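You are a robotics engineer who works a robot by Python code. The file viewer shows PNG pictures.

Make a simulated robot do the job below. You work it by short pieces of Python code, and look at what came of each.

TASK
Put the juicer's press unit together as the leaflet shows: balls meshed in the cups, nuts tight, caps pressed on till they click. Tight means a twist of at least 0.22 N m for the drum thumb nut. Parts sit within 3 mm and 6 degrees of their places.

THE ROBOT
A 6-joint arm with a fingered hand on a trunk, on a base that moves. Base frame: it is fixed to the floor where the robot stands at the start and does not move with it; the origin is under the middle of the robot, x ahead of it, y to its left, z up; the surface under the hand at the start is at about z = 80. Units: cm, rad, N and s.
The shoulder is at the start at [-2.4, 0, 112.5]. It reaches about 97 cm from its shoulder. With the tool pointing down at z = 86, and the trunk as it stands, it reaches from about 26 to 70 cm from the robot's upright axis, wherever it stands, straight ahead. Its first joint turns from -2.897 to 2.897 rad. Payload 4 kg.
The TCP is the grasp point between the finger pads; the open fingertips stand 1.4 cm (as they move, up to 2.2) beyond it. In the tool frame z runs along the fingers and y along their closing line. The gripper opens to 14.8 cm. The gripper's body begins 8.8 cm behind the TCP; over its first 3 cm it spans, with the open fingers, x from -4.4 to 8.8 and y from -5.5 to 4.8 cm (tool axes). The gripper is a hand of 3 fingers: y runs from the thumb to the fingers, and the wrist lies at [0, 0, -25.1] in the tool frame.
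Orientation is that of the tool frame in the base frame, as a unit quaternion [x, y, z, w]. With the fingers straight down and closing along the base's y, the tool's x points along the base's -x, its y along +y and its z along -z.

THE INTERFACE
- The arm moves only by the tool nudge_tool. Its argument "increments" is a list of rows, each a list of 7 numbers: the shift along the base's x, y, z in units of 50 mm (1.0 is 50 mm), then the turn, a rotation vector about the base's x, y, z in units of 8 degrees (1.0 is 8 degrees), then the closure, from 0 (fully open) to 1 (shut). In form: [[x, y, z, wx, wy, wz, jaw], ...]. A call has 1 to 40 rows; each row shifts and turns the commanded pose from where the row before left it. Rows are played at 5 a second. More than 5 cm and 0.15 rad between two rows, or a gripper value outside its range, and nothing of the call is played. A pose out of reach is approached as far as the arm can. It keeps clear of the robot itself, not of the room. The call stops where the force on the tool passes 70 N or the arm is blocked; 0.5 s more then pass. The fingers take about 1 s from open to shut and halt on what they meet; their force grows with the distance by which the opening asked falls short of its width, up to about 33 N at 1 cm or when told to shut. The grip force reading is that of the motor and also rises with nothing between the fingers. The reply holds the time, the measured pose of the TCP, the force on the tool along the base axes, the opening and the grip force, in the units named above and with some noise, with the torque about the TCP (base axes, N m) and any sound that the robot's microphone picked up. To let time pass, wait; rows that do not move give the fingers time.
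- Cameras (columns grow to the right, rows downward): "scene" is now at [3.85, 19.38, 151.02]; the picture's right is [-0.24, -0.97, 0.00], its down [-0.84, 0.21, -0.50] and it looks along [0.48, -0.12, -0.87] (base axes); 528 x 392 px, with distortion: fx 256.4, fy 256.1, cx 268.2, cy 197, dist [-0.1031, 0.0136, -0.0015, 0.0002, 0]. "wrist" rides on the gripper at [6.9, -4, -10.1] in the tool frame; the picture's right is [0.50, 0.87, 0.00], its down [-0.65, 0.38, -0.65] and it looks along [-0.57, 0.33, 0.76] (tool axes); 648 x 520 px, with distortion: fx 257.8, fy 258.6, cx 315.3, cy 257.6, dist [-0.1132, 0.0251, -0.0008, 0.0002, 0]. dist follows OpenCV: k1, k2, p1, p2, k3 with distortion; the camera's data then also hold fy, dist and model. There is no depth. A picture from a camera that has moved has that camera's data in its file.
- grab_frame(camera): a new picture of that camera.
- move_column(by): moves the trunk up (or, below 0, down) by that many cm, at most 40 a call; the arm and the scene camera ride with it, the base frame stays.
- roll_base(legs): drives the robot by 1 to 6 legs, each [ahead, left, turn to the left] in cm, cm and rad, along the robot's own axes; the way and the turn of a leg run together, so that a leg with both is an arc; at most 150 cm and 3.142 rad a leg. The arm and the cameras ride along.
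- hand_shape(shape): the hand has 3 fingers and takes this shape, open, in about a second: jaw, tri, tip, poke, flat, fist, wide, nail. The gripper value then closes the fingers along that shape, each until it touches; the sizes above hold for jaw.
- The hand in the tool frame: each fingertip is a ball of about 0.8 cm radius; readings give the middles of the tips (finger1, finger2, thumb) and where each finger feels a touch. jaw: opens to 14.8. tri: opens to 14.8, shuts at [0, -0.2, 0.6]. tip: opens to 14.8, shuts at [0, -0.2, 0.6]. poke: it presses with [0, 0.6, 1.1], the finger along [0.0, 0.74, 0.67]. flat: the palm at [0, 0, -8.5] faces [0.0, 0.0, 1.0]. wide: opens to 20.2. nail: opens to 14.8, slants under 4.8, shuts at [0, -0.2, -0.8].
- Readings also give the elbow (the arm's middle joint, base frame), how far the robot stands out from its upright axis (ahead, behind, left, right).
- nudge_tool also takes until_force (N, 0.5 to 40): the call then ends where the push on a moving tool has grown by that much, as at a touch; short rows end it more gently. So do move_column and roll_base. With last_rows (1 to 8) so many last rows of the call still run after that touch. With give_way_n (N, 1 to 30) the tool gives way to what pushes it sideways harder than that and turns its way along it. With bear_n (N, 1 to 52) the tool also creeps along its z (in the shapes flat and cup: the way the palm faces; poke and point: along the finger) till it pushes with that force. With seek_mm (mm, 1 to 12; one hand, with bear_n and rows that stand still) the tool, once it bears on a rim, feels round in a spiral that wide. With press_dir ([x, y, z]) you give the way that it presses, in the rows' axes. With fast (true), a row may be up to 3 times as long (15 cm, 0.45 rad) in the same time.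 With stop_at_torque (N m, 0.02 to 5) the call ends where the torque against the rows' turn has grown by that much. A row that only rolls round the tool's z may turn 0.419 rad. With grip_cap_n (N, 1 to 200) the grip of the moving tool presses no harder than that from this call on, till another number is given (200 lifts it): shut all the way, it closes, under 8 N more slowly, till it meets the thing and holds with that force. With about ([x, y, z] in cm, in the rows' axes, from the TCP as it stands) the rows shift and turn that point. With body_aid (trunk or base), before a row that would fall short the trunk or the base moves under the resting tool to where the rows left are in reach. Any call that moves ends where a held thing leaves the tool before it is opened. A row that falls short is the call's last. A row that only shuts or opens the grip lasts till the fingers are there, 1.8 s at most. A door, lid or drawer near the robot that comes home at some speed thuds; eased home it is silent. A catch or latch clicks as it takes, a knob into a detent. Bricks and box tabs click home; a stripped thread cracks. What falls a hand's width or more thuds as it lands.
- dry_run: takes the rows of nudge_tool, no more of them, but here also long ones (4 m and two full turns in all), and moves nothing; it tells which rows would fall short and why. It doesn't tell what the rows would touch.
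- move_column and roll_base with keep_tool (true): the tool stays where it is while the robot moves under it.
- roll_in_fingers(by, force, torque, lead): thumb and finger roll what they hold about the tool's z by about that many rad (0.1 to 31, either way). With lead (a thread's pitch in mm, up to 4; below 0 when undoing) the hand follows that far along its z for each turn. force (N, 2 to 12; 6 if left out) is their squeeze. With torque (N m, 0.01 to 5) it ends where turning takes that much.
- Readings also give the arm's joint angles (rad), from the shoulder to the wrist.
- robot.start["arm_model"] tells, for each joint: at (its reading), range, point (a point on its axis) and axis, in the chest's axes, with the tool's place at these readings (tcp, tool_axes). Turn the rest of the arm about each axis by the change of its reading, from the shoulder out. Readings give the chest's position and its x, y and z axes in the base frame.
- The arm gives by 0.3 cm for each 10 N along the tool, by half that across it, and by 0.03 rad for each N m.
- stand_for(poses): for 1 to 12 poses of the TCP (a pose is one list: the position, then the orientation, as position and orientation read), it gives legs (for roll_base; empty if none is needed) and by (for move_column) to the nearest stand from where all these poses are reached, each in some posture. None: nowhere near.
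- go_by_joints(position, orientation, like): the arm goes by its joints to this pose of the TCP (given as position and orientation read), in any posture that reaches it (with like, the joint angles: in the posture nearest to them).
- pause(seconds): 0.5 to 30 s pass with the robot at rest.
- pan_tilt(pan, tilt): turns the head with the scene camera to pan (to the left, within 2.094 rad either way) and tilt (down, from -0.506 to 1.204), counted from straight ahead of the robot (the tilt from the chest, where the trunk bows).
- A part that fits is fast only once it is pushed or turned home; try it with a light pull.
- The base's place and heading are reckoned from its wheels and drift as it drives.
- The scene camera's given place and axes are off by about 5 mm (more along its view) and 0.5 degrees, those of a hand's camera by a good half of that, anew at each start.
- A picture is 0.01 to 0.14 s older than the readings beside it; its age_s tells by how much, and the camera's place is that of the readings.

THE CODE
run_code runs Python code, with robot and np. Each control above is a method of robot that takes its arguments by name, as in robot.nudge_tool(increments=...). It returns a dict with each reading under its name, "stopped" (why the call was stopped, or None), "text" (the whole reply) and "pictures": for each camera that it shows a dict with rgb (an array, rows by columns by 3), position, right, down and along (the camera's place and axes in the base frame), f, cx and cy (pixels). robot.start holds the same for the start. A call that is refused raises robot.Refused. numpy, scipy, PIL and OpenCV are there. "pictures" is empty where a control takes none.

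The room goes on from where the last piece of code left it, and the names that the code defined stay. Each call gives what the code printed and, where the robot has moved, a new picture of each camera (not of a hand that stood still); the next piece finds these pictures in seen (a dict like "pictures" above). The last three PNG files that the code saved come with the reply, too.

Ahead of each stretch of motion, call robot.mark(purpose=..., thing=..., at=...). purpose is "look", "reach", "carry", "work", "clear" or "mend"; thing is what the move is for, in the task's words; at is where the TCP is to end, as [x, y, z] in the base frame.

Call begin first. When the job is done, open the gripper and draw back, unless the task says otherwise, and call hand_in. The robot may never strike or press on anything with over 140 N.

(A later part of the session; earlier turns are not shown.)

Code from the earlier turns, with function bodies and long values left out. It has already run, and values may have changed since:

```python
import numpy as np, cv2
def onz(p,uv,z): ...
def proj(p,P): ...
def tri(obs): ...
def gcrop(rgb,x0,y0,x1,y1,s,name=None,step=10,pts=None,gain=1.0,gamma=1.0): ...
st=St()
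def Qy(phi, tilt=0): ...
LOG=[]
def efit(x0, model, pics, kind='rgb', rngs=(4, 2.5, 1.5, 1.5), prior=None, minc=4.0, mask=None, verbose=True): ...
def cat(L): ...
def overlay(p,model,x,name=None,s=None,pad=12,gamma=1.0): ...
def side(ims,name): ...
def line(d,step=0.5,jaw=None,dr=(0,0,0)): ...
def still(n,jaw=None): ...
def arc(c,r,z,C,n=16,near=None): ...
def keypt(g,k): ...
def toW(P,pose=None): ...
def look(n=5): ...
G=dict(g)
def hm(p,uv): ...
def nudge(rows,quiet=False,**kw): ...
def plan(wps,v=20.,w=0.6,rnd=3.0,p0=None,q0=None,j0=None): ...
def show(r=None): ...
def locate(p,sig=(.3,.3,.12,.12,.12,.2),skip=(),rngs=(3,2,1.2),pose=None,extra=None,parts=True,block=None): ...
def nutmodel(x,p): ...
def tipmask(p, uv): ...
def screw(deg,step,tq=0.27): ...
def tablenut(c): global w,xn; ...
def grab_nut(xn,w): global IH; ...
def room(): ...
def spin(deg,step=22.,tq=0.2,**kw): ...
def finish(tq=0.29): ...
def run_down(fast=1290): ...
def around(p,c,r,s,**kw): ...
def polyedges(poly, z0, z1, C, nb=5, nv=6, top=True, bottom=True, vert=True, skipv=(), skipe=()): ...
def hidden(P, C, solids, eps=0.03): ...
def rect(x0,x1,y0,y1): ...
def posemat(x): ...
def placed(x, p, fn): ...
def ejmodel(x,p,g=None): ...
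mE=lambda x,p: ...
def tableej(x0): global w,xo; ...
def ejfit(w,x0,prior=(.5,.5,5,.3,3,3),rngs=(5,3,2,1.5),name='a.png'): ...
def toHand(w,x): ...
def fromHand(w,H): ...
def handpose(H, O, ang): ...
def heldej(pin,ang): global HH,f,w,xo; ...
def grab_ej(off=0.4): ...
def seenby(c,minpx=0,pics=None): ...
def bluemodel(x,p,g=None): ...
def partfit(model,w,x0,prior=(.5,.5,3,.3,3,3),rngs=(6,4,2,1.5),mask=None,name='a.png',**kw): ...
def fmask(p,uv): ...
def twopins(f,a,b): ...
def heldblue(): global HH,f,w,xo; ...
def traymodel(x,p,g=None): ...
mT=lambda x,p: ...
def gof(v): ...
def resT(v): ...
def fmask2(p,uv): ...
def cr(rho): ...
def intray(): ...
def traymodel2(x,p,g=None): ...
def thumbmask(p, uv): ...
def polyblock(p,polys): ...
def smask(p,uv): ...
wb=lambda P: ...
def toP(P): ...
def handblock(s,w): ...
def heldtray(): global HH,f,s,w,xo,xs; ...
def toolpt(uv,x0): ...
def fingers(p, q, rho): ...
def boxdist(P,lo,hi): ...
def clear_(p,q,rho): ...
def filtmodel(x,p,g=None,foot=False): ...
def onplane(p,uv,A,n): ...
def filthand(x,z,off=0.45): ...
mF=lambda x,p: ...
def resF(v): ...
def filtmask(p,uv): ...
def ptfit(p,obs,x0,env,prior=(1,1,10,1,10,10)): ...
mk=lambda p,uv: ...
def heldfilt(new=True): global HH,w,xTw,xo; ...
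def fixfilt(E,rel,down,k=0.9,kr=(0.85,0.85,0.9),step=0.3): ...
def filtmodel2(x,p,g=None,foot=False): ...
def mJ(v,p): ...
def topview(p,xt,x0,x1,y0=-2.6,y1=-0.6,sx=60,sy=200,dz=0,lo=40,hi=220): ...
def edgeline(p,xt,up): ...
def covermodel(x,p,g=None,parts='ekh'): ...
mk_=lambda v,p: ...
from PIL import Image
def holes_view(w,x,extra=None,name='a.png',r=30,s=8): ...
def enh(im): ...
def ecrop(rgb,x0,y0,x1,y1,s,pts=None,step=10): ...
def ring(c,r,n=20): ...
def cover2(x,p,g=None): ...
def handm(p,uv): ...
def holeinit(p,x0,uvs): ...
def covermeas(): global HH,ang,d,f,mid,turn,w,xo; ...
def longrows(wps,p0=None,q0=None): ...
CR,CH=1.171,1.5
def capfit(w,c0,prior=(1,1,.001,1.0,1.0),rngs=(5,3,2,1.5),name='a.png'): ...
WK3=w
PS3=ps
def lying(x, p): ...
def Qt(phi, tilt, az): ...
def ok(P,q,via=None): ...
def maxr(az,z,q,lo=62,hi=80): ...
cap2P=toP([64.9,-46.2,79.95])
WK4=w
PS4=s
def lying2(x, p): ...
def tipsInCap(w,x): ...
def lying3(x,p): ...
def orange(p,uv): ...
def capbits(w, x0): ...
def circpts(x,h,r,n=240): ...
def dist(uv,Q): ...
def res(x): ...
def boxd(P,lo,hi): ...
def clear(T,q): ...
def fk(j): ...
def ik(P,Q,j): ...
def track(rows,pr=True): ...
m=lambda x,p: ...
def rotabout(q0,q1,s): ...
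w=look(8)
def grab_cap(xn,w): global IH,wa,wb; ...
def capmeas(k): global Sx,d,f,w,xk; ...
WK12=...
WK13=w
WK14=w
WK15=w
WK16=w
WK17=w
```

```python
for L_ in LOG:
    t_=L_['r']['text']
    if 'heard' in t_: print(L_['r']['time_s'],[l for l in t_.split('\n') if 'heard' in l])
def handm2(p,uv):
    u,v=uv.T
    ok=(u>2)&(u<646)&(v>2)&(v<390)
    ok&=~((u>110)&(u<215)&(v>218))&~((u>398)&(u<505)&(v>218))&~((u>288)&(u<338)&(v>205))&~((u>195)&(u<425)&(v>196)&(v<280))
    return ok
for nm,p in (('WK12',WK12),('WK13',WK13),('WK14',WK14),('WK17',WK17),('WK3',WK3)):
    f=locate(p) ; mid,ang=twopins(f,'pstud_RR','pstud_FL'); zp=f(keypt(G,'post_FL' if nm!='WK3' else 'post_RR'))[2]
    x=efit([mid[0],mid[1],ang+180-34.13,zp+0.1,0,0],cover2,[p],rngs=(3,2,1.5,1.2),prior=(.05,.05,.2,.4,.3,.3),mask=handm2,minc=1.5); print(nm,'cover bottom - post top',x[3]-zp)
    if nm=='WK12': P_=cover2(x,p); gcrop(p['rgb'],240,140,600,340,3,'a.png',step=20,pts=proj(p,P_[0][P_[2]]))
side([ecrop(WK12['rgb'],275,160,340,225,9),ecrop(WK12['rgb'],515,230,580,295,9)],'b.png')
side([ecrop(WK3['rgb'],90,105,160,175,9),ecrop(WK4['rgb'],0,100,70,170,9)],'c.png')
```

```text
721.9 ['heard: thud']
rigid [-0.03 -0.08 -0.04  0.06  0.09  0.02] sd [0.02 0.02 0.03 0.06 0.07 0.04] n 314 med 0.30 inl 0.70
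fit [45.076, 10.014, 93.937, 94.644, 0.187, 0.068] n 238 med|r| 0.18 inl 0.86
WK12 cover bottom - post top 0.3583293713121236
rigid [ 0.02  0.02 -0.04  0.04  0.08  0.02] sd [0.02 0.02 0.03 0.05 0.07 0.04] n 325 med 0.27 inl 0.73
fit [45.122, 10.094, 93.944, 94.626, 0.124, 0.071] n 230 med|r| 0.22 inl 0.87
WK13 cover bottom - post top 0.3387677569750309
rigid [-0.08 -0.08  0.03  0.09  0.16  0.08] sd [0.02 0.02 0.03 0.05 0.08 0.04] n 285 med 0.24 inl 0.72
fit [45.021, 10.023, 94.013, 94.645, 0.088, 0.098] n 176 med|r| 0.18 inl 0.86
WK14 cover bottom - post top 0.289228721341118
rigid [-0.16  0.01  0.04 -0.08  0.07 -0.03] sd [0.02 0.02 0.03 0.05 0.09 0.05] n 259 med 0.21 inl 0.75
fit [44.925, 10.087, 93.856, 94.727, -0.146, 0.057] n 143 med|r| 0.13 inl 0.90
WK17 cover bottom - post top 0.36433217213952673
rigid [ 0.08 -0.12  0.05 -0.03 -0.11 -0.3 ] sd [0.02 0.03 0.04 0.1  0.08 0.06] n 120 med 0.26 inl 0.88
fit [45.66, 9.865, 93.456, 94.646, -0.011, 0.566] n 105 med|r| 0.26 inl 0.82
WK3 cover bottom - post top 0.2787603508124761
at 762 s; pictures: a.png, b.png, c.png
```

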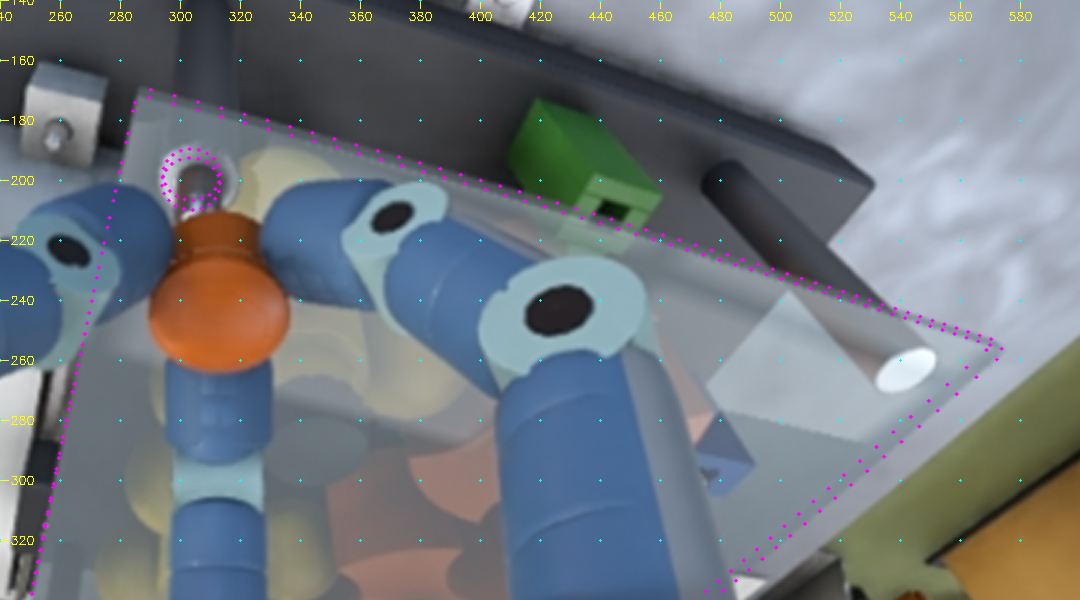

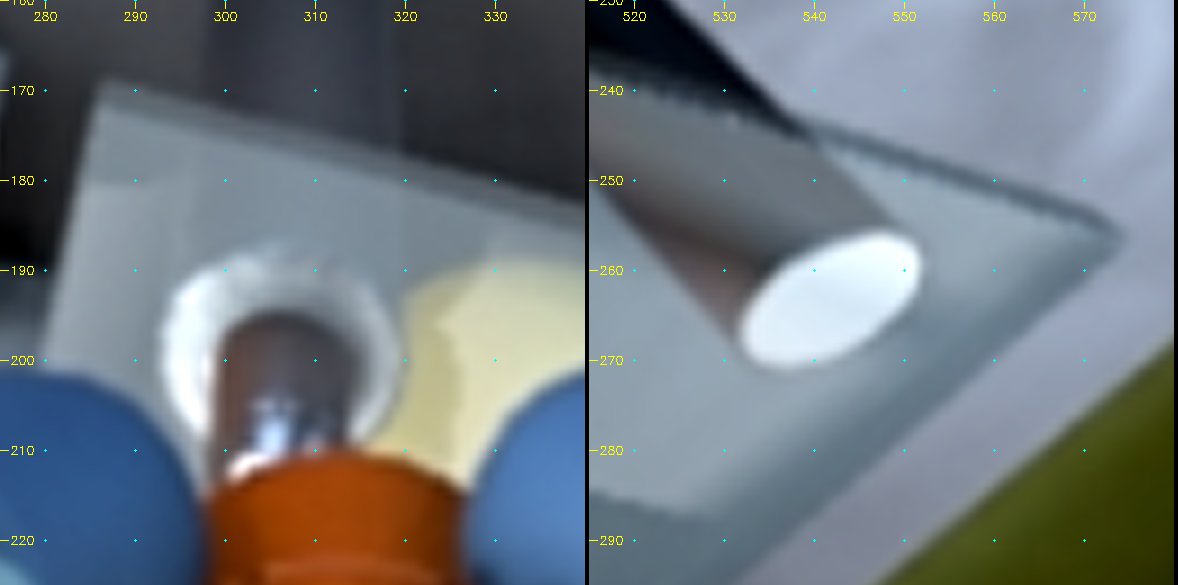

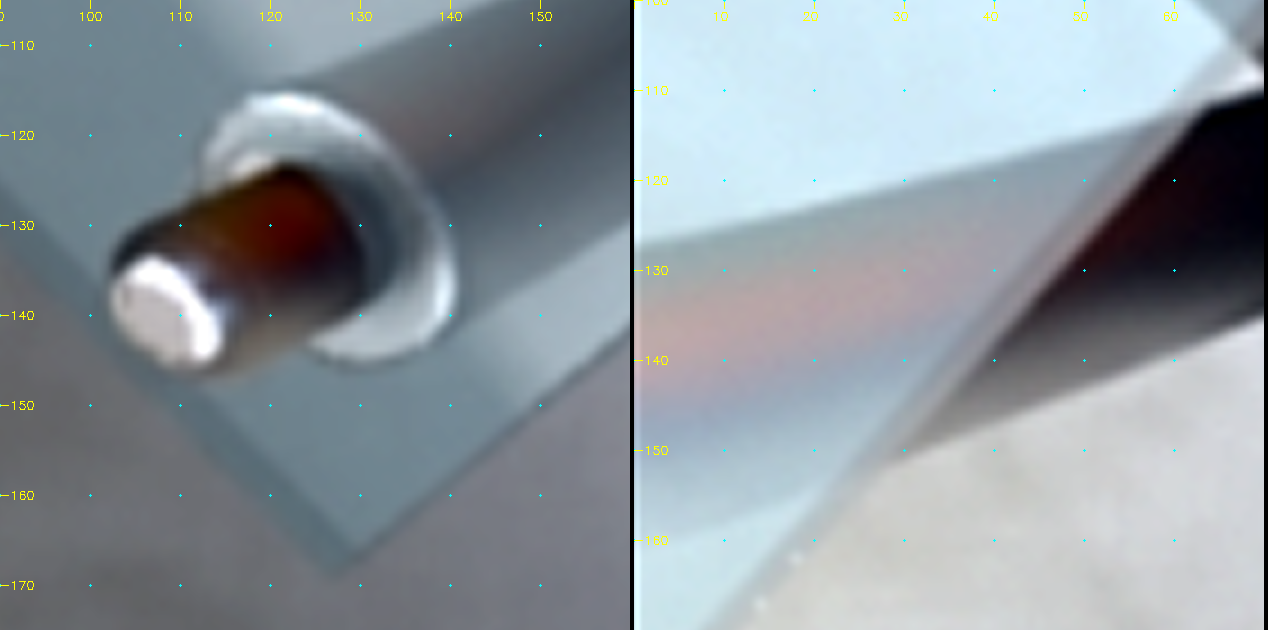

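```python
robot.mark(purpose='work',thing='first orange cap: try with a light pull',at=[33.65,24.6,96.9])
nudge(line([0,0,0.45],0.15)+still(2))
capmeas('FL'); WK18=w
```

```text
t 763.5 p [33.62, 24.55, 96.86] phi -70.2 zax [ 0.31 -0.19] F [1.1, 1.4, -0.6] T [0.05, -0.01, 0.01] w 2.07 gf 17.4
   | mean force: [1.93, 2.38, -0.86]
   | touch: [[0.99, 0.42, 0.52], [-0.96, 0.62, 0.52], [-0.12, -1.08, 0.53]]
   | stops so far: 1
   err [ 0.01  0.04 -0.17]
fit [33.616, 24.552, 95.441, -0.214, -0.101] n 21 med|r| 0.10 inl 0.95
rigid [-0.13 -0.04  0.09  0.11  0.12 -0.04] sd [0.02 0.02 0.03 0.05 0.08 0.04] n 269 med 0.24 inl 0.76
[33.71 24.52 96.1 ] d [ 0.09 -0.03  0.65]
at 763 s; pictures: scene, wrist, b.png, a.png
```

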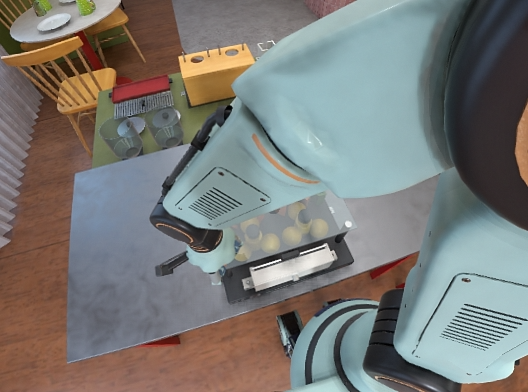

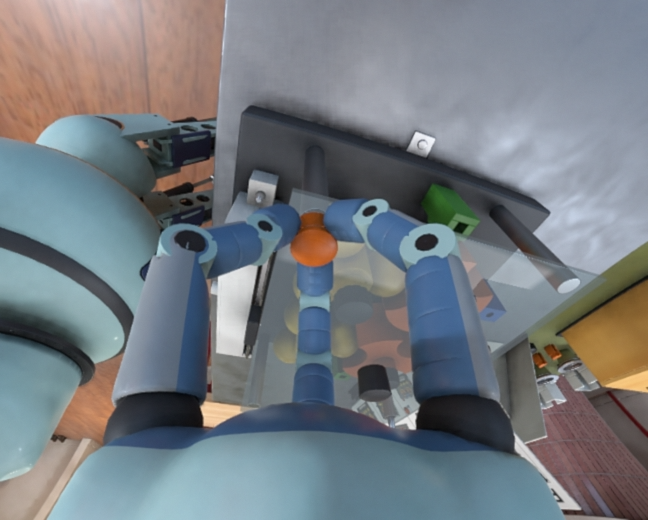

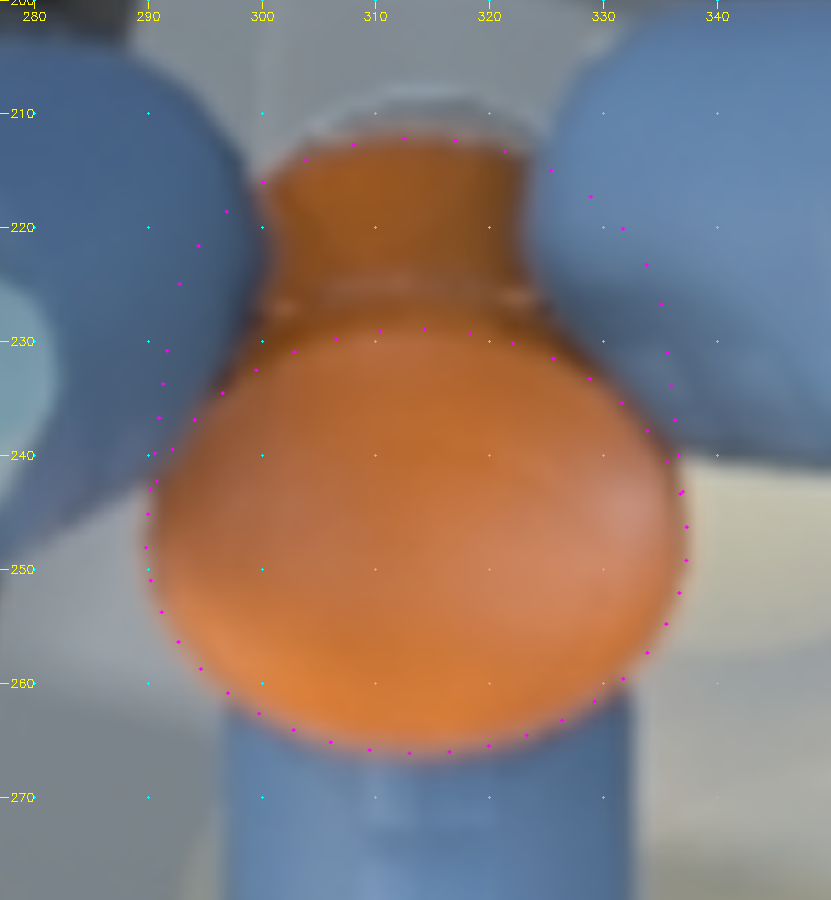

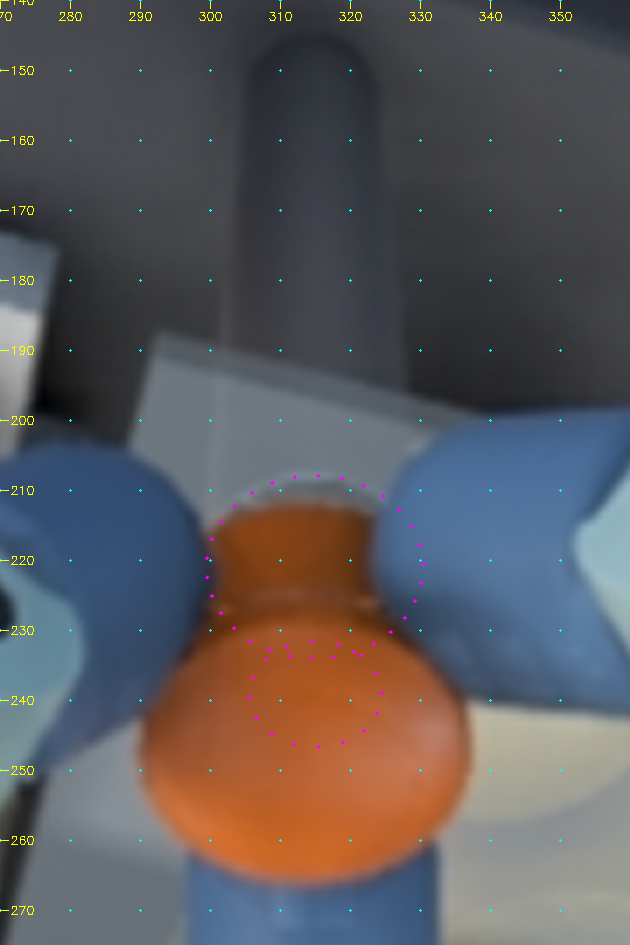

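```python
robot.mark(purpose='work',thing='first orange cap: press from above till it clicks',at=[33.75,24.6,97.9])
nudge(line([0.08,0.05,-0.4],0.2)+still(2,cr(2.35)),quiet=True)
p0=st.pc.copy()
rows=plan([(p0+[0,0,2.2],None,cr(2.35))],v=7)+still(3,1.0)
nudge(rows)
w=look(8); WK19=w; print(st.r['fingertips'])
f=locate(w); Sx=f(keypt(G,'pstud_FL')); tc=w['tcp']+w['q'].apply(w['tips']).mean(0); print(Sx,tc)
gcrop(w['rgb'],270,160,360,275,7,'a.png',gamma=0.8)
```

```text
t 768.4 p [33.78, 24.61, 98.69] phi -70.2 zax [ 0.31 -0.19] F [0.4, 0.4, 1.7] T [0.02, 0.0, 0.02] w 0.0 gf 9.4
   | mean force: [0.07, 0.08, 0.66]
   | heard: snap
   | stops so far: 1
   err [ 0.09  0.05 -0.14]
[[0.58, 0.39, 0.75], [-0.57, 0.45, 0.64], [0.08, -0.59, 0.56]]
rigid [-0.14 -0.01  0.03  0.07  0.05 -0.08] sd [0.02 0.02 0.03 0.06 0.08 0.04] n 286 med 0.30 inl 0.67
[33.69 24.55 96.04] [33.87 24.62 98.04]
at 768 s; pictures: scene, wrist, a.png
```

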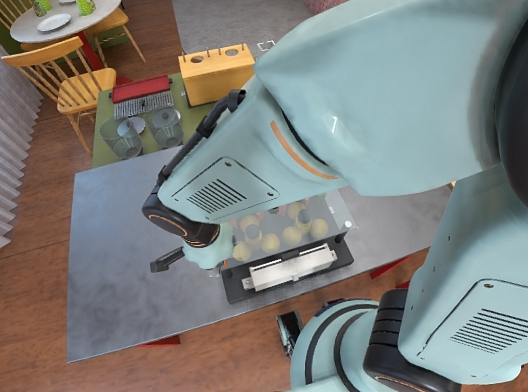

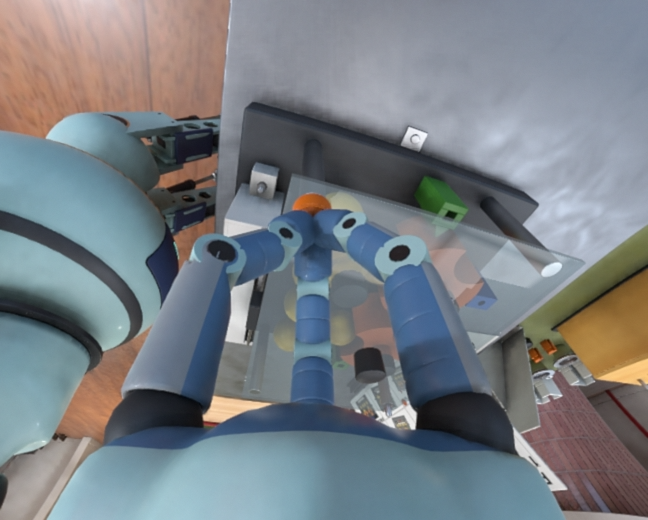

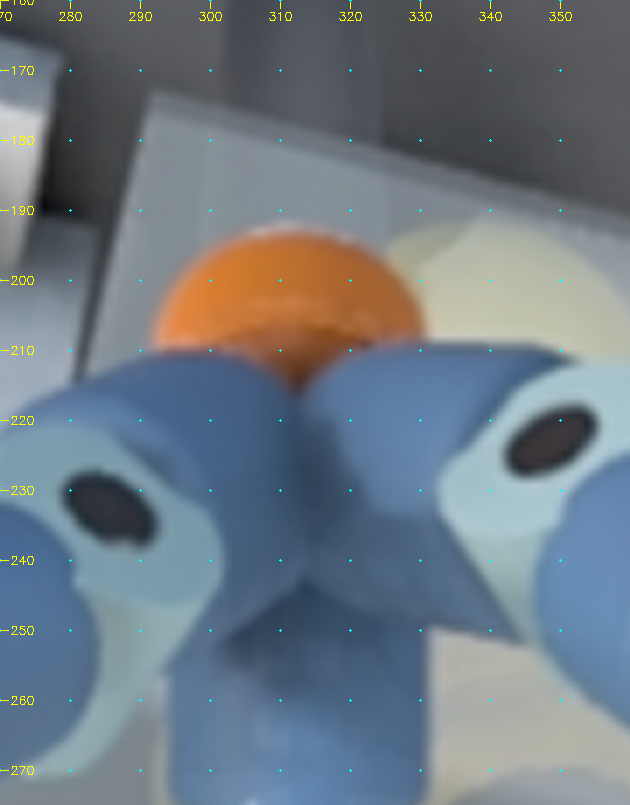

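```python
for L_ in LOG[-2:]:
    print(L_['kw'],len(L_['rows'])); print(L_['r']['text']); print('----')
print(robot.grab_frame(camera='wrist')['text'][:600])
def capz(w,k):
    f=locate(w); Sx=f(keypt(G,'post_'+k))
    def m(x,p):
        C=np.asarray(p['position'])-np.array([x[0],x[1],x[2]]); P,T,v=cat([arc([0,0],CR,0,C,48,0.3)]); return P+[x[0],x[1],x[2]],T,v
    x=efit([Sx[0],Sx[1],Sx[2]+0.7],m,[w],rngs=(3,2,1.5),prior=[.01,.01,1],minc=3,mask=tipmask); return x-Sx
for p in (WK15,WK16,WK17,WK18,WK19): print(capz(p,'FL'))
```

```text
{} 5
time_s: 765.2
position: [33.88, 24.45, 96.85]
orientation: [0.767, 0.641, 0.001, 0.003]
contact_force: [-0.3, -0.5, 2.4]
mean force: [-0.16, 0.14, 3.32]
wrist_torque: [-0.02, -0.02, 0.0]
grip_width: 3.56
grip_force: 0.0
shape: tip
fingertips: [[2.28, 1.3, 0.55], [-2.13, 1.31, 0.6], [-0.01, -2.4, 0.58]]
touch: [[2.11, 1.15, 1.54], [-2.19, 1.0, 1.51], -]
joint angles: [-0.862, 0.141, 0.0, 2.314, -0.19, 0.607, 1.194]
elbow: [20.92, 5.89, 147.93]
joints allow a turn about the tool's z of: [1.745, -4.189]
trunk travel left (down, up): [-27.5, 4.2]
robot x, y, heading: [12.78, -1.11, 0.001]
stands out: [26.7, 27.8, 35.7, 26.0]
chest position: [7.32, -1.15, 112.96]
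chest axes: [[0.9912, 0.0018, -0.1321], [-0.0018, 1.0, 0.0001], [0.1321, 0.0002, 0.9912]]
head pan, tilt: [-0.239, 1.051]
stops so far: 1
----
{} 7
time_s: 768.4
position: [33.78, 24.61, 98.69]
orientation: [0.767, 0.641, 0.001, 0.003]
contact_force: [0.4, 0.4, 1.7]
mean force: [0.07, 0.08, 0.66]
wrist_torque: [0.02, 0.0, 0.02]
grip_width: 0.0
grip_force: 9.4
shape: tip
fingertips: [[0.58, 0.39, 0.75], [-0.57, 0.45, 0.64], [0.08, -0.59, 0.56]]
joint angles: [-0.869, 0.096, 0.0, 2.295, -0.175, 0.672, 1.182]
elbow: [19.62, 4.72, 148.39]
joints allow a turn about the tool's z of: [1.745, -4.189]
trunk travel left (down, up): [-27.5, 4.2]
robot x, y, heading: [12.78, -1.11, 0.001]
stands out: [26.8, 27.8, 35.8, 26.0]
chest position: [7.33, -1.14, 112.96]
chest axes: [[0.9912, 0.0018, -0.1322], [-0.0019, 1.0, 0.0], [0.1322, 0.0002, 0.9912]]
head pan, tilt: [-0.239, 1.051]
heard: snap
stops so far: 1
----
taken
rigid [-0.04  0.03  0.11  0.06  0.09 -0.08] sd [0.02 0.02 0.03 0.05 0.08 0.05] n 267 med 0.24 inl 0.76
fit [33.786, 24.586, 95.172] n 9 med|r| 0.06 inl 1.00
[-0.   -0.    0.74]
rigid [-0.04  0.02  0.11  0.08  0.06 -0.06] sd [0.02 0.02 0.03 0.05 0.08 0.04] n 268 med 0.23 inl 0.74
fit [33.788, 24.581, 95.169] n 8 med|r| 0.15 inl 0.88
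[-0.   -0.    0.74]
rigid [-0.16  0.01  0.04 -0.08  0.07 -0.03] sd [0.02 0.02 0.03 0.05 0.09 0.05] n 259 med 0.21 inl 0.75
fit [33.67, 24.566, 95.076] n 8 med|r| 0.16 inl 1.00
[-0.   -0.    0.71]
rigid [-0.13 -0.04  0.09  0.11  0.12 -0.04] sd [0.02 0.02 0.03 0.05 0.08 0.04] n 269 med 0.24 inl 0.76
fit [33.621, 24.523, 95.369] n 9 med|r| 0.13 inl 0.78
[-0.08 -0.    0.95]
rigid [-0.14 -0.01  0.03  0.07  0.05 -0.08] sd [0.02 0.02 0.03 0.06 0.08 0.04] n 286 med 0.30 inl 0.67
fit [33.68, 24.549, 95.138] n 18 med|r| 0.12 inl 1.00
[-0.01 -0.    0.78]
at 768 s; pictures: none, as the robot has not moved
```

```python
nudge(line([-0.14,-0.05,-0.3],0.3)+line([0,0,-1.7],0.17),until_force=28)
w=look(8); WK20=w; print(st.r['fingertips']); print(capz(w,'FL'))
gcrop(w['rgb'],270,160,360,275,7,'a.png',gamma=0.8)
```

```text
t 770.6 p [33.73, 24.53, 98.66] phi -70.1 zax [ 0.81 -0.07] F [0.3, 0.0, 2.2] T [0.01, -0.02, -0.01] w 0.0 gf 20.1
   | stops so far: 1
   | stopped in row 9: the force on the tool changed by as much as was asked; the commanded pose now lies on the row's line, as far along as the tool got
   err [0.18 0.02 0.  ]
[[0.45, 0.42, 0.54], [-0.47, 0.36, 0.66], [0.02, -0.49, 0.56]]
rigid [-0.03 -0.12  0.05  0.03  0.08  0.05] sd [0.02 0.02 0.03 0.06 0.08 0.04] n 287 med 0.30 inl 0.67
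fit [33.772, 24.437, 95.13] n 17 med|r| 0.11 inl 1.00
[-0.03 -0.    0.76]
at 771 s; pictures: scene, wrist, a.png
```

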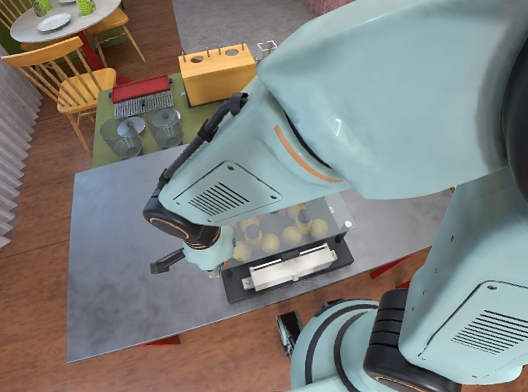

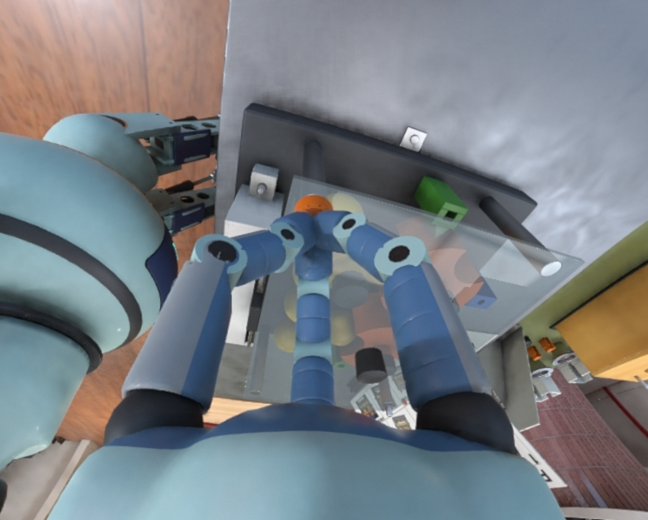

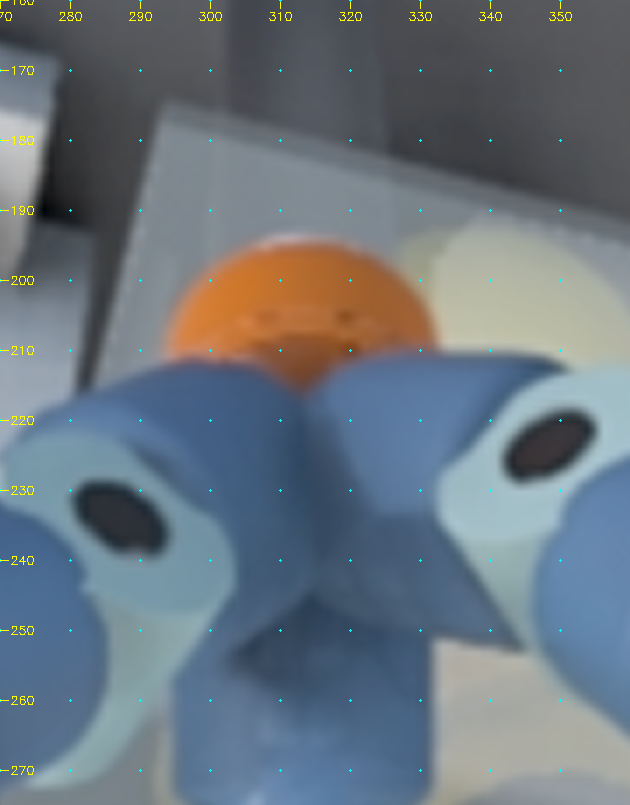

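```python
robot.mark(purpose='work',thing='first orange cap: try with a light pull',at=[33.75,24.55,97.05])
p0=st.pc.copy()
rows=line([0,0,0.25],0.25,jaw=cr(1.6))+still(2,cr(2.4))+plan([(p0+[0.03,0.02,-1.65],None,cr(2.4))],v=6,p0=p0+[0,0,0.25],j0=cr(2.4))
nudge(rows,quiet=True); show()
nudge(still(2,1.0),grip_cap_n=8)
nudge(line([0,0,0.3],0.1)+still(2))
w=look(8); WK21=w; print(capz(w,'FL'))
gcrop(w['rgb'],270,160,360,275,7,'a.png',gamma=0.8)
```

```text
t 772.9 p [33.67, 24.68, 96.9] phi -70.1 zax [ 0.81 -0.07] F [-0.3, -0.5, 1.1] T [0.0, 0.01, -0.01] w 3.38 gf 0.1
   | stops so far: 1
t 774.6 p [33.64, 24.7, 96.7] phi -70.1 zax [ 0.81 -0.07] F [0.3, -0.5, -0.2] T [-0.02, 0.02, -0.01] w 1.95 gf 6.4
   | mean force: [0.11, -0.05, 0.06]
   | touch: [[1.0, 0.66, 0.37], [-1.11, 0.67, 0.33], [-0.12, -1.16, 0.51]]
   | stops so far: 1
   err [ 0.06  0.17 -0.31]
t 775.8 p [33.71, 24.72, 96.89] phi -70.1 zax [ 0.81 -0.07] F [1.0, 1.6, -5.0] T [0.03, 0.02, -0.04] w 1.83 gf 8.2
   | mean force: [0.67, 1.25, -5.02]
   | touch: [[0.98, 0.6, 0.43], [-1.08, 0.69, 0.4], [-0.18, -1.1, 0.44]]
   | stops so far: 1
   err [ 0.13  0.19 -0.42]
rigid [-0.04  0.12  0.07  0.07  0.09  0.07] sd [0.02 0.02 0.03 0.05 0.09 0.04] n 272 med 0.22 inl 0.74
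fit [33.783, 24.681, 95.072] n 10 med|r| 0.14 inl 0.90
[-0.01 -0.    0.68]
at 776 s; pictures: scene, wrist, a.png
```

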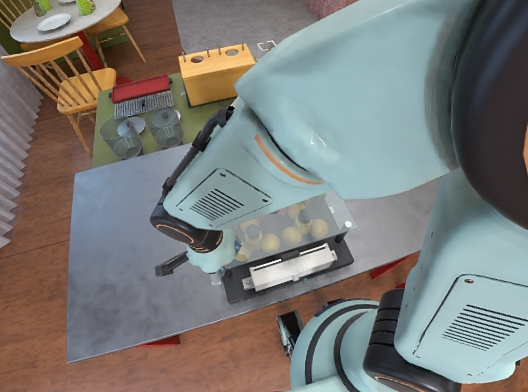

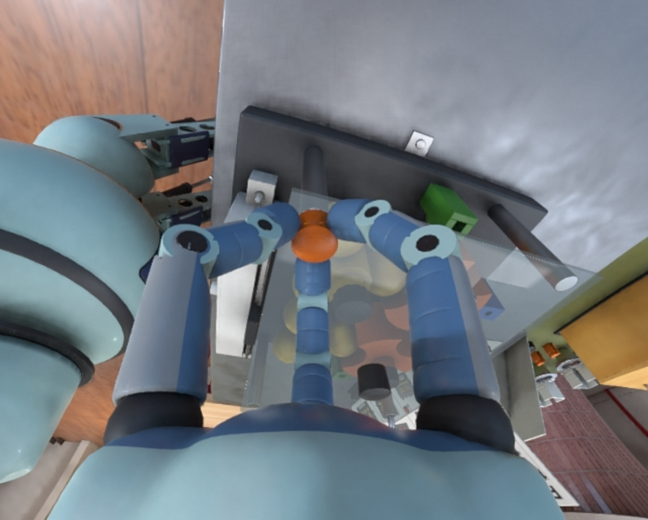

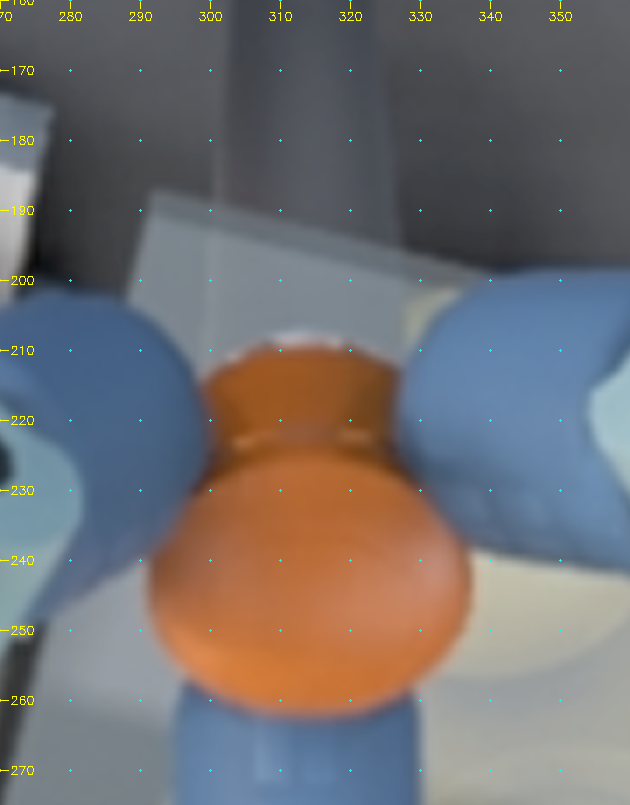

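```python
side([gcrop(PS3['rgb'],440,215,500,275,8),gcrop(PS4['rgb'],468,215,528,275,8)],'a.png')
side([gcrop(WK3['rgb'],0,235,110,345,5),gcrop(WK4['rgb'],0,235,110,345,5)],'b.png')
print(toW(cap2P))
```

```text
[ 64.79 -46.08  79.95]
at 776 s; pictures: a.png, b.png
```

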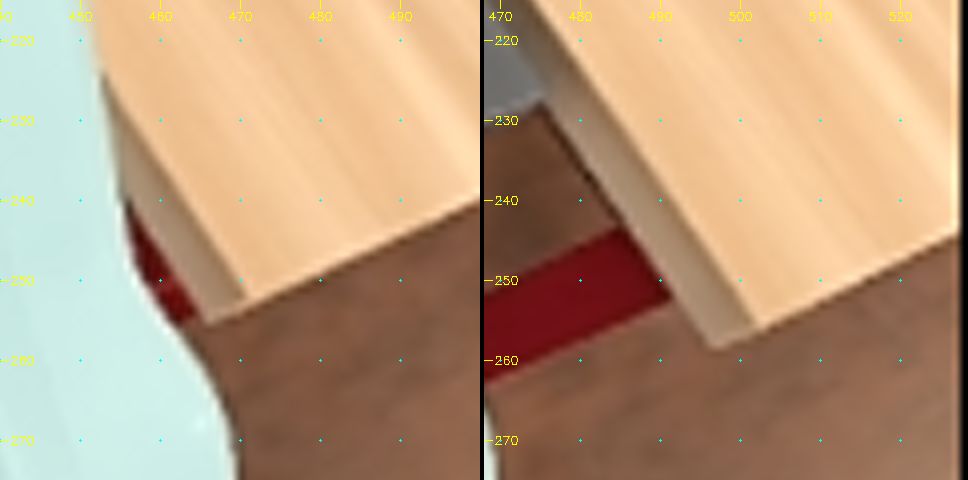

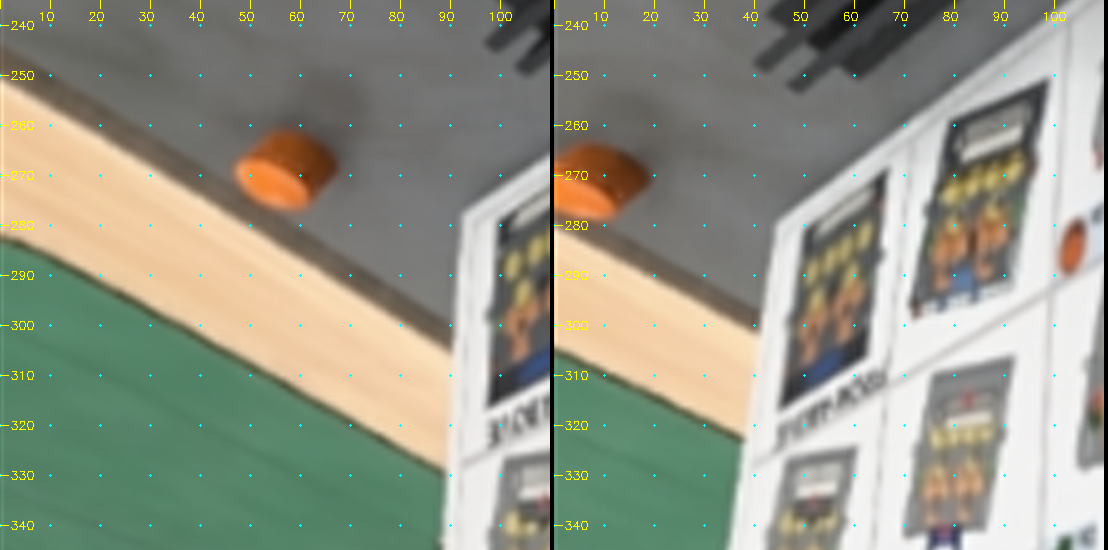

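```python
print(tri([(PS3,np.array([471,252.3])),(PS4,np.array([502.7,256.3]))]))
for z in (78,79,80,81,82):
    print(z,onz(WK3,np.array([[10,256.5],[80,300.]]),z)[:,:2].round(1).tolist(),onz(PS4,np.array([[476,216.5],[502.7,256.3]]),z)[:,:2].round(1).tolist())
c2=toW(cap2P); q2=Qy(-25)
wps=[(st.pc+[0,0,3.2],None,cr(2.5)),([37,18,101],Qy(-62),cr(2.7)),([54,-24,100.5],Qy(-30)),([63.5,-44,93],q2),([c2[0]+0.15,c2[1]-0.1,84.1],q2,cr(2.9))]
rows=plan(wps,v=22,w=0.65,rnd=2.5,j0=cr(2.4)); print(len(rows),np.abs(np.array(rows)[:,:3]).max(),robot.dry_run(increments=rows+line([0,0,-2.8],3))['text'][:300])
```

```text
(array([ 18.35, -55.55,  80.41]), [array([0.01, 0.2 ]), array([-0.  , -0.23])])
78 [[59.4, -56.6], [73.4, -56.0]] [[32.9, -57.3], [18.4, -58.0]]
79 [[59.4, -54.6], [72.9, -54.0]] [[32.7, -56.3], [18.3, -57.0]]
80 [[59.4, -52.7], [72.5, -52.1]] [[32.5, -55.3], [18.3, -55.9]]
81 [[59.3, -50.7], [72.0, -50.1]] [[32.2, -54.2], [18.3, -54.9]]
82 [[59.3, -48.7], [71.6, -48.2]] [[32.0, -53.2], [18.2, -53.8]]
23 0.8023749035501014 every row is in reach
fingertips at the last pose, as now bent (base frame): [[64.8, -44.4, 80.5], [66.7, -46.9, 80.5], [63.7, -47.0, 80.5]]
at 776 s; pictures: scene, wrist
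```

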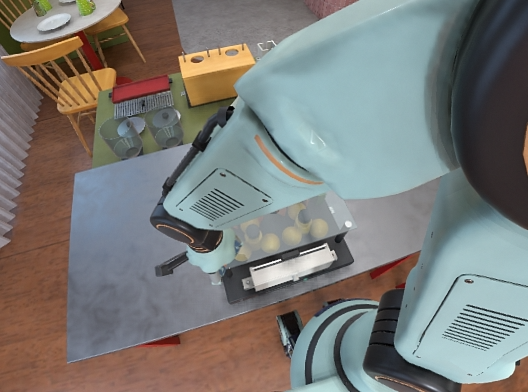

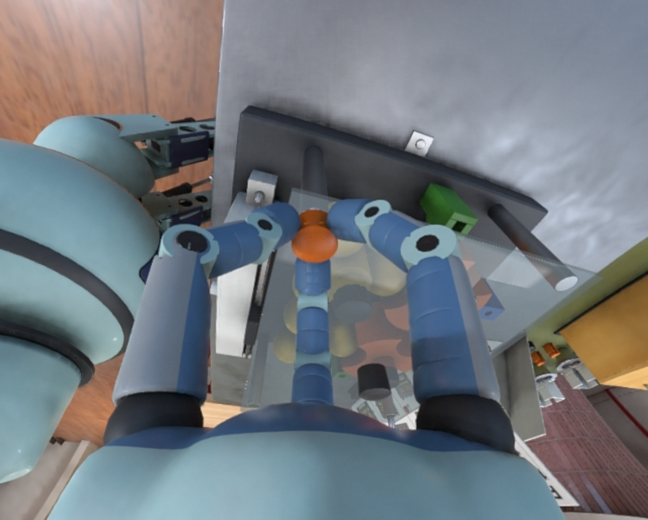

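```python
robot.mark(purpose='clear',thing='first orange cap',at=[33.7,24.6,100.4])
nudge(still(2,cr(2.4)),quiet=True)
robot.mark(purpose='reach',thing='second orange cap',at=[float(c2[0]),float(c2[1]),81.5])
nudge(rows)
w=look(8); WK22=w
m=lambda x,p: nutmodel(np.r_[x,CR,CH],p)
z=80.0+0.5*(w['tcp'][2]-st.pc[2])
xn=efit([c2[0],c2[1],z,0,0],m,[w],'rgb',rngs=(10,7,5,3,2,1.5),mask=hm,prior=[1,1,.05,.001,.001]); overlay(w,m,xn,'a.png',gamma=0.8); print('cap-tcp',xn[:3]-w['tcp'])
```

```text
t 782.5 p [64.67, -46.01, 83.78] phi -25.3 zax [0.42 0.3 ] F [-0.2, 0.6, 0.9] T [0.0, 0.03, 0.01] w 4.23 gf 0.1
   | stops so far: 1
   err [-0.27  0.17 -0.32]
fit [64.96, -46.186, 79.845, 0.0, 0.0] n 58 med|r| 0.08 inl 0.98
cap-tcp [ 0.29 -0.18 -3.94]
at 782 s; pictures: scene, wrist, a.png
```

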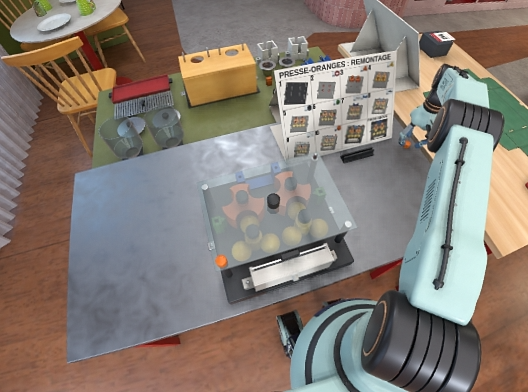

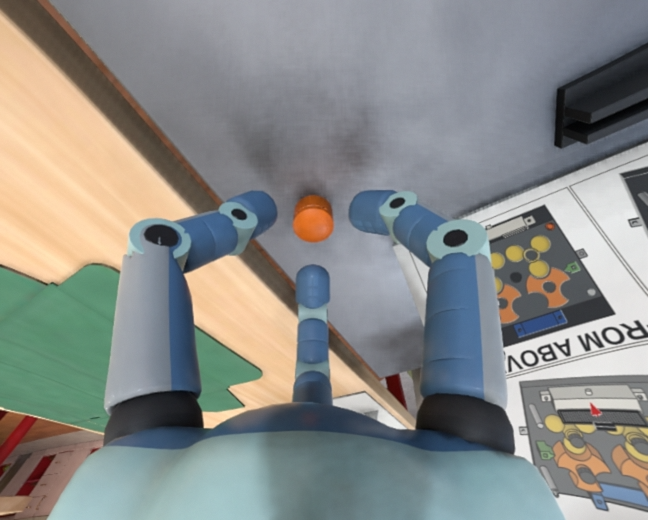

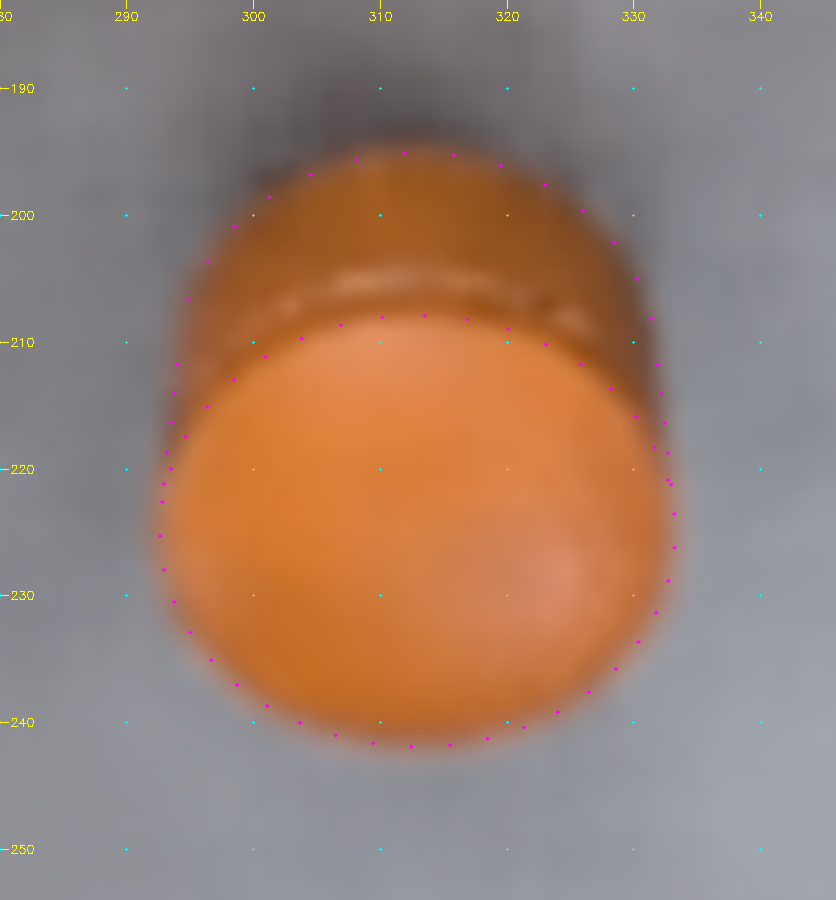

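```python
gcrop(w['rgb'],470,170,648,520,4,'c.png',step=1000)
im=Image.open('c.png').rotate(180); im.save('c.png')
grab_cap(xn,w)
```

```text
t 784.8 p [65.2, -46.08, 81.55] phi -25.3 zax [0.52 0.25] F [0.1, -0.2, -0.5] T [-0.01, -0.02, 0.0] w 3.56 gf 0.1
   | stops so far: 1
   | stopped in row 3: the force on the tool changed by as much as was asked; the commanded pose now lies on the row's line, as far along as the tool got
   err [0.   0.26 0.  ]
t 786.0 p [65.2, -46.08, 81.54] phi -25.3 zax [0.52 0.25] F [0.7, 0.0, 0.6] T [0.02, 0.03, -0.03] w 1.93 gf 6.0
   | mean force: [-0.15, 0.0, 0.58]
   | touch: [[0.78, 0.72, 0.6], [-1.13, 0.71, 0.46], [-0.09, -1.12, 0.51]]
   | stops so far: 1
   err [ 0.    0.26 -0.01]
[[1.35, 0.82, 0.61], [-1.56, 0.95, 0.61], [-0.04, -1.73, 0.66]]
t 787.2 p [65.33, -46.14, 82.96] phi -25.3 zax [0.52 0.25] F [-0.7, 0.4, -0.2] T [-0.04, 0.0, -0.04] w 1.96 gf 5.8
   | touch: [[0.74, 0.72, 0.53], [-1.15, 0.58, 0.56], [-0.08, -1.19, 0.48]]
   | stops so far: 1
   err [0.13 0.2  0.11]
[[1.35, 0.82, 0.61], [-1.56, 0.95, 0.61], [0.07, -1.7, 0.52]]
fit [65.332, -46.296, 81.417, -0.203, 0.298] n 21 med|r| 0.15 inl 1.00
hz 1.6954401330679616 in hand [-0.13 -0.1   1.54]
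at 787 s; pictures: scene, wrist, c.png, b.png, a.png
```

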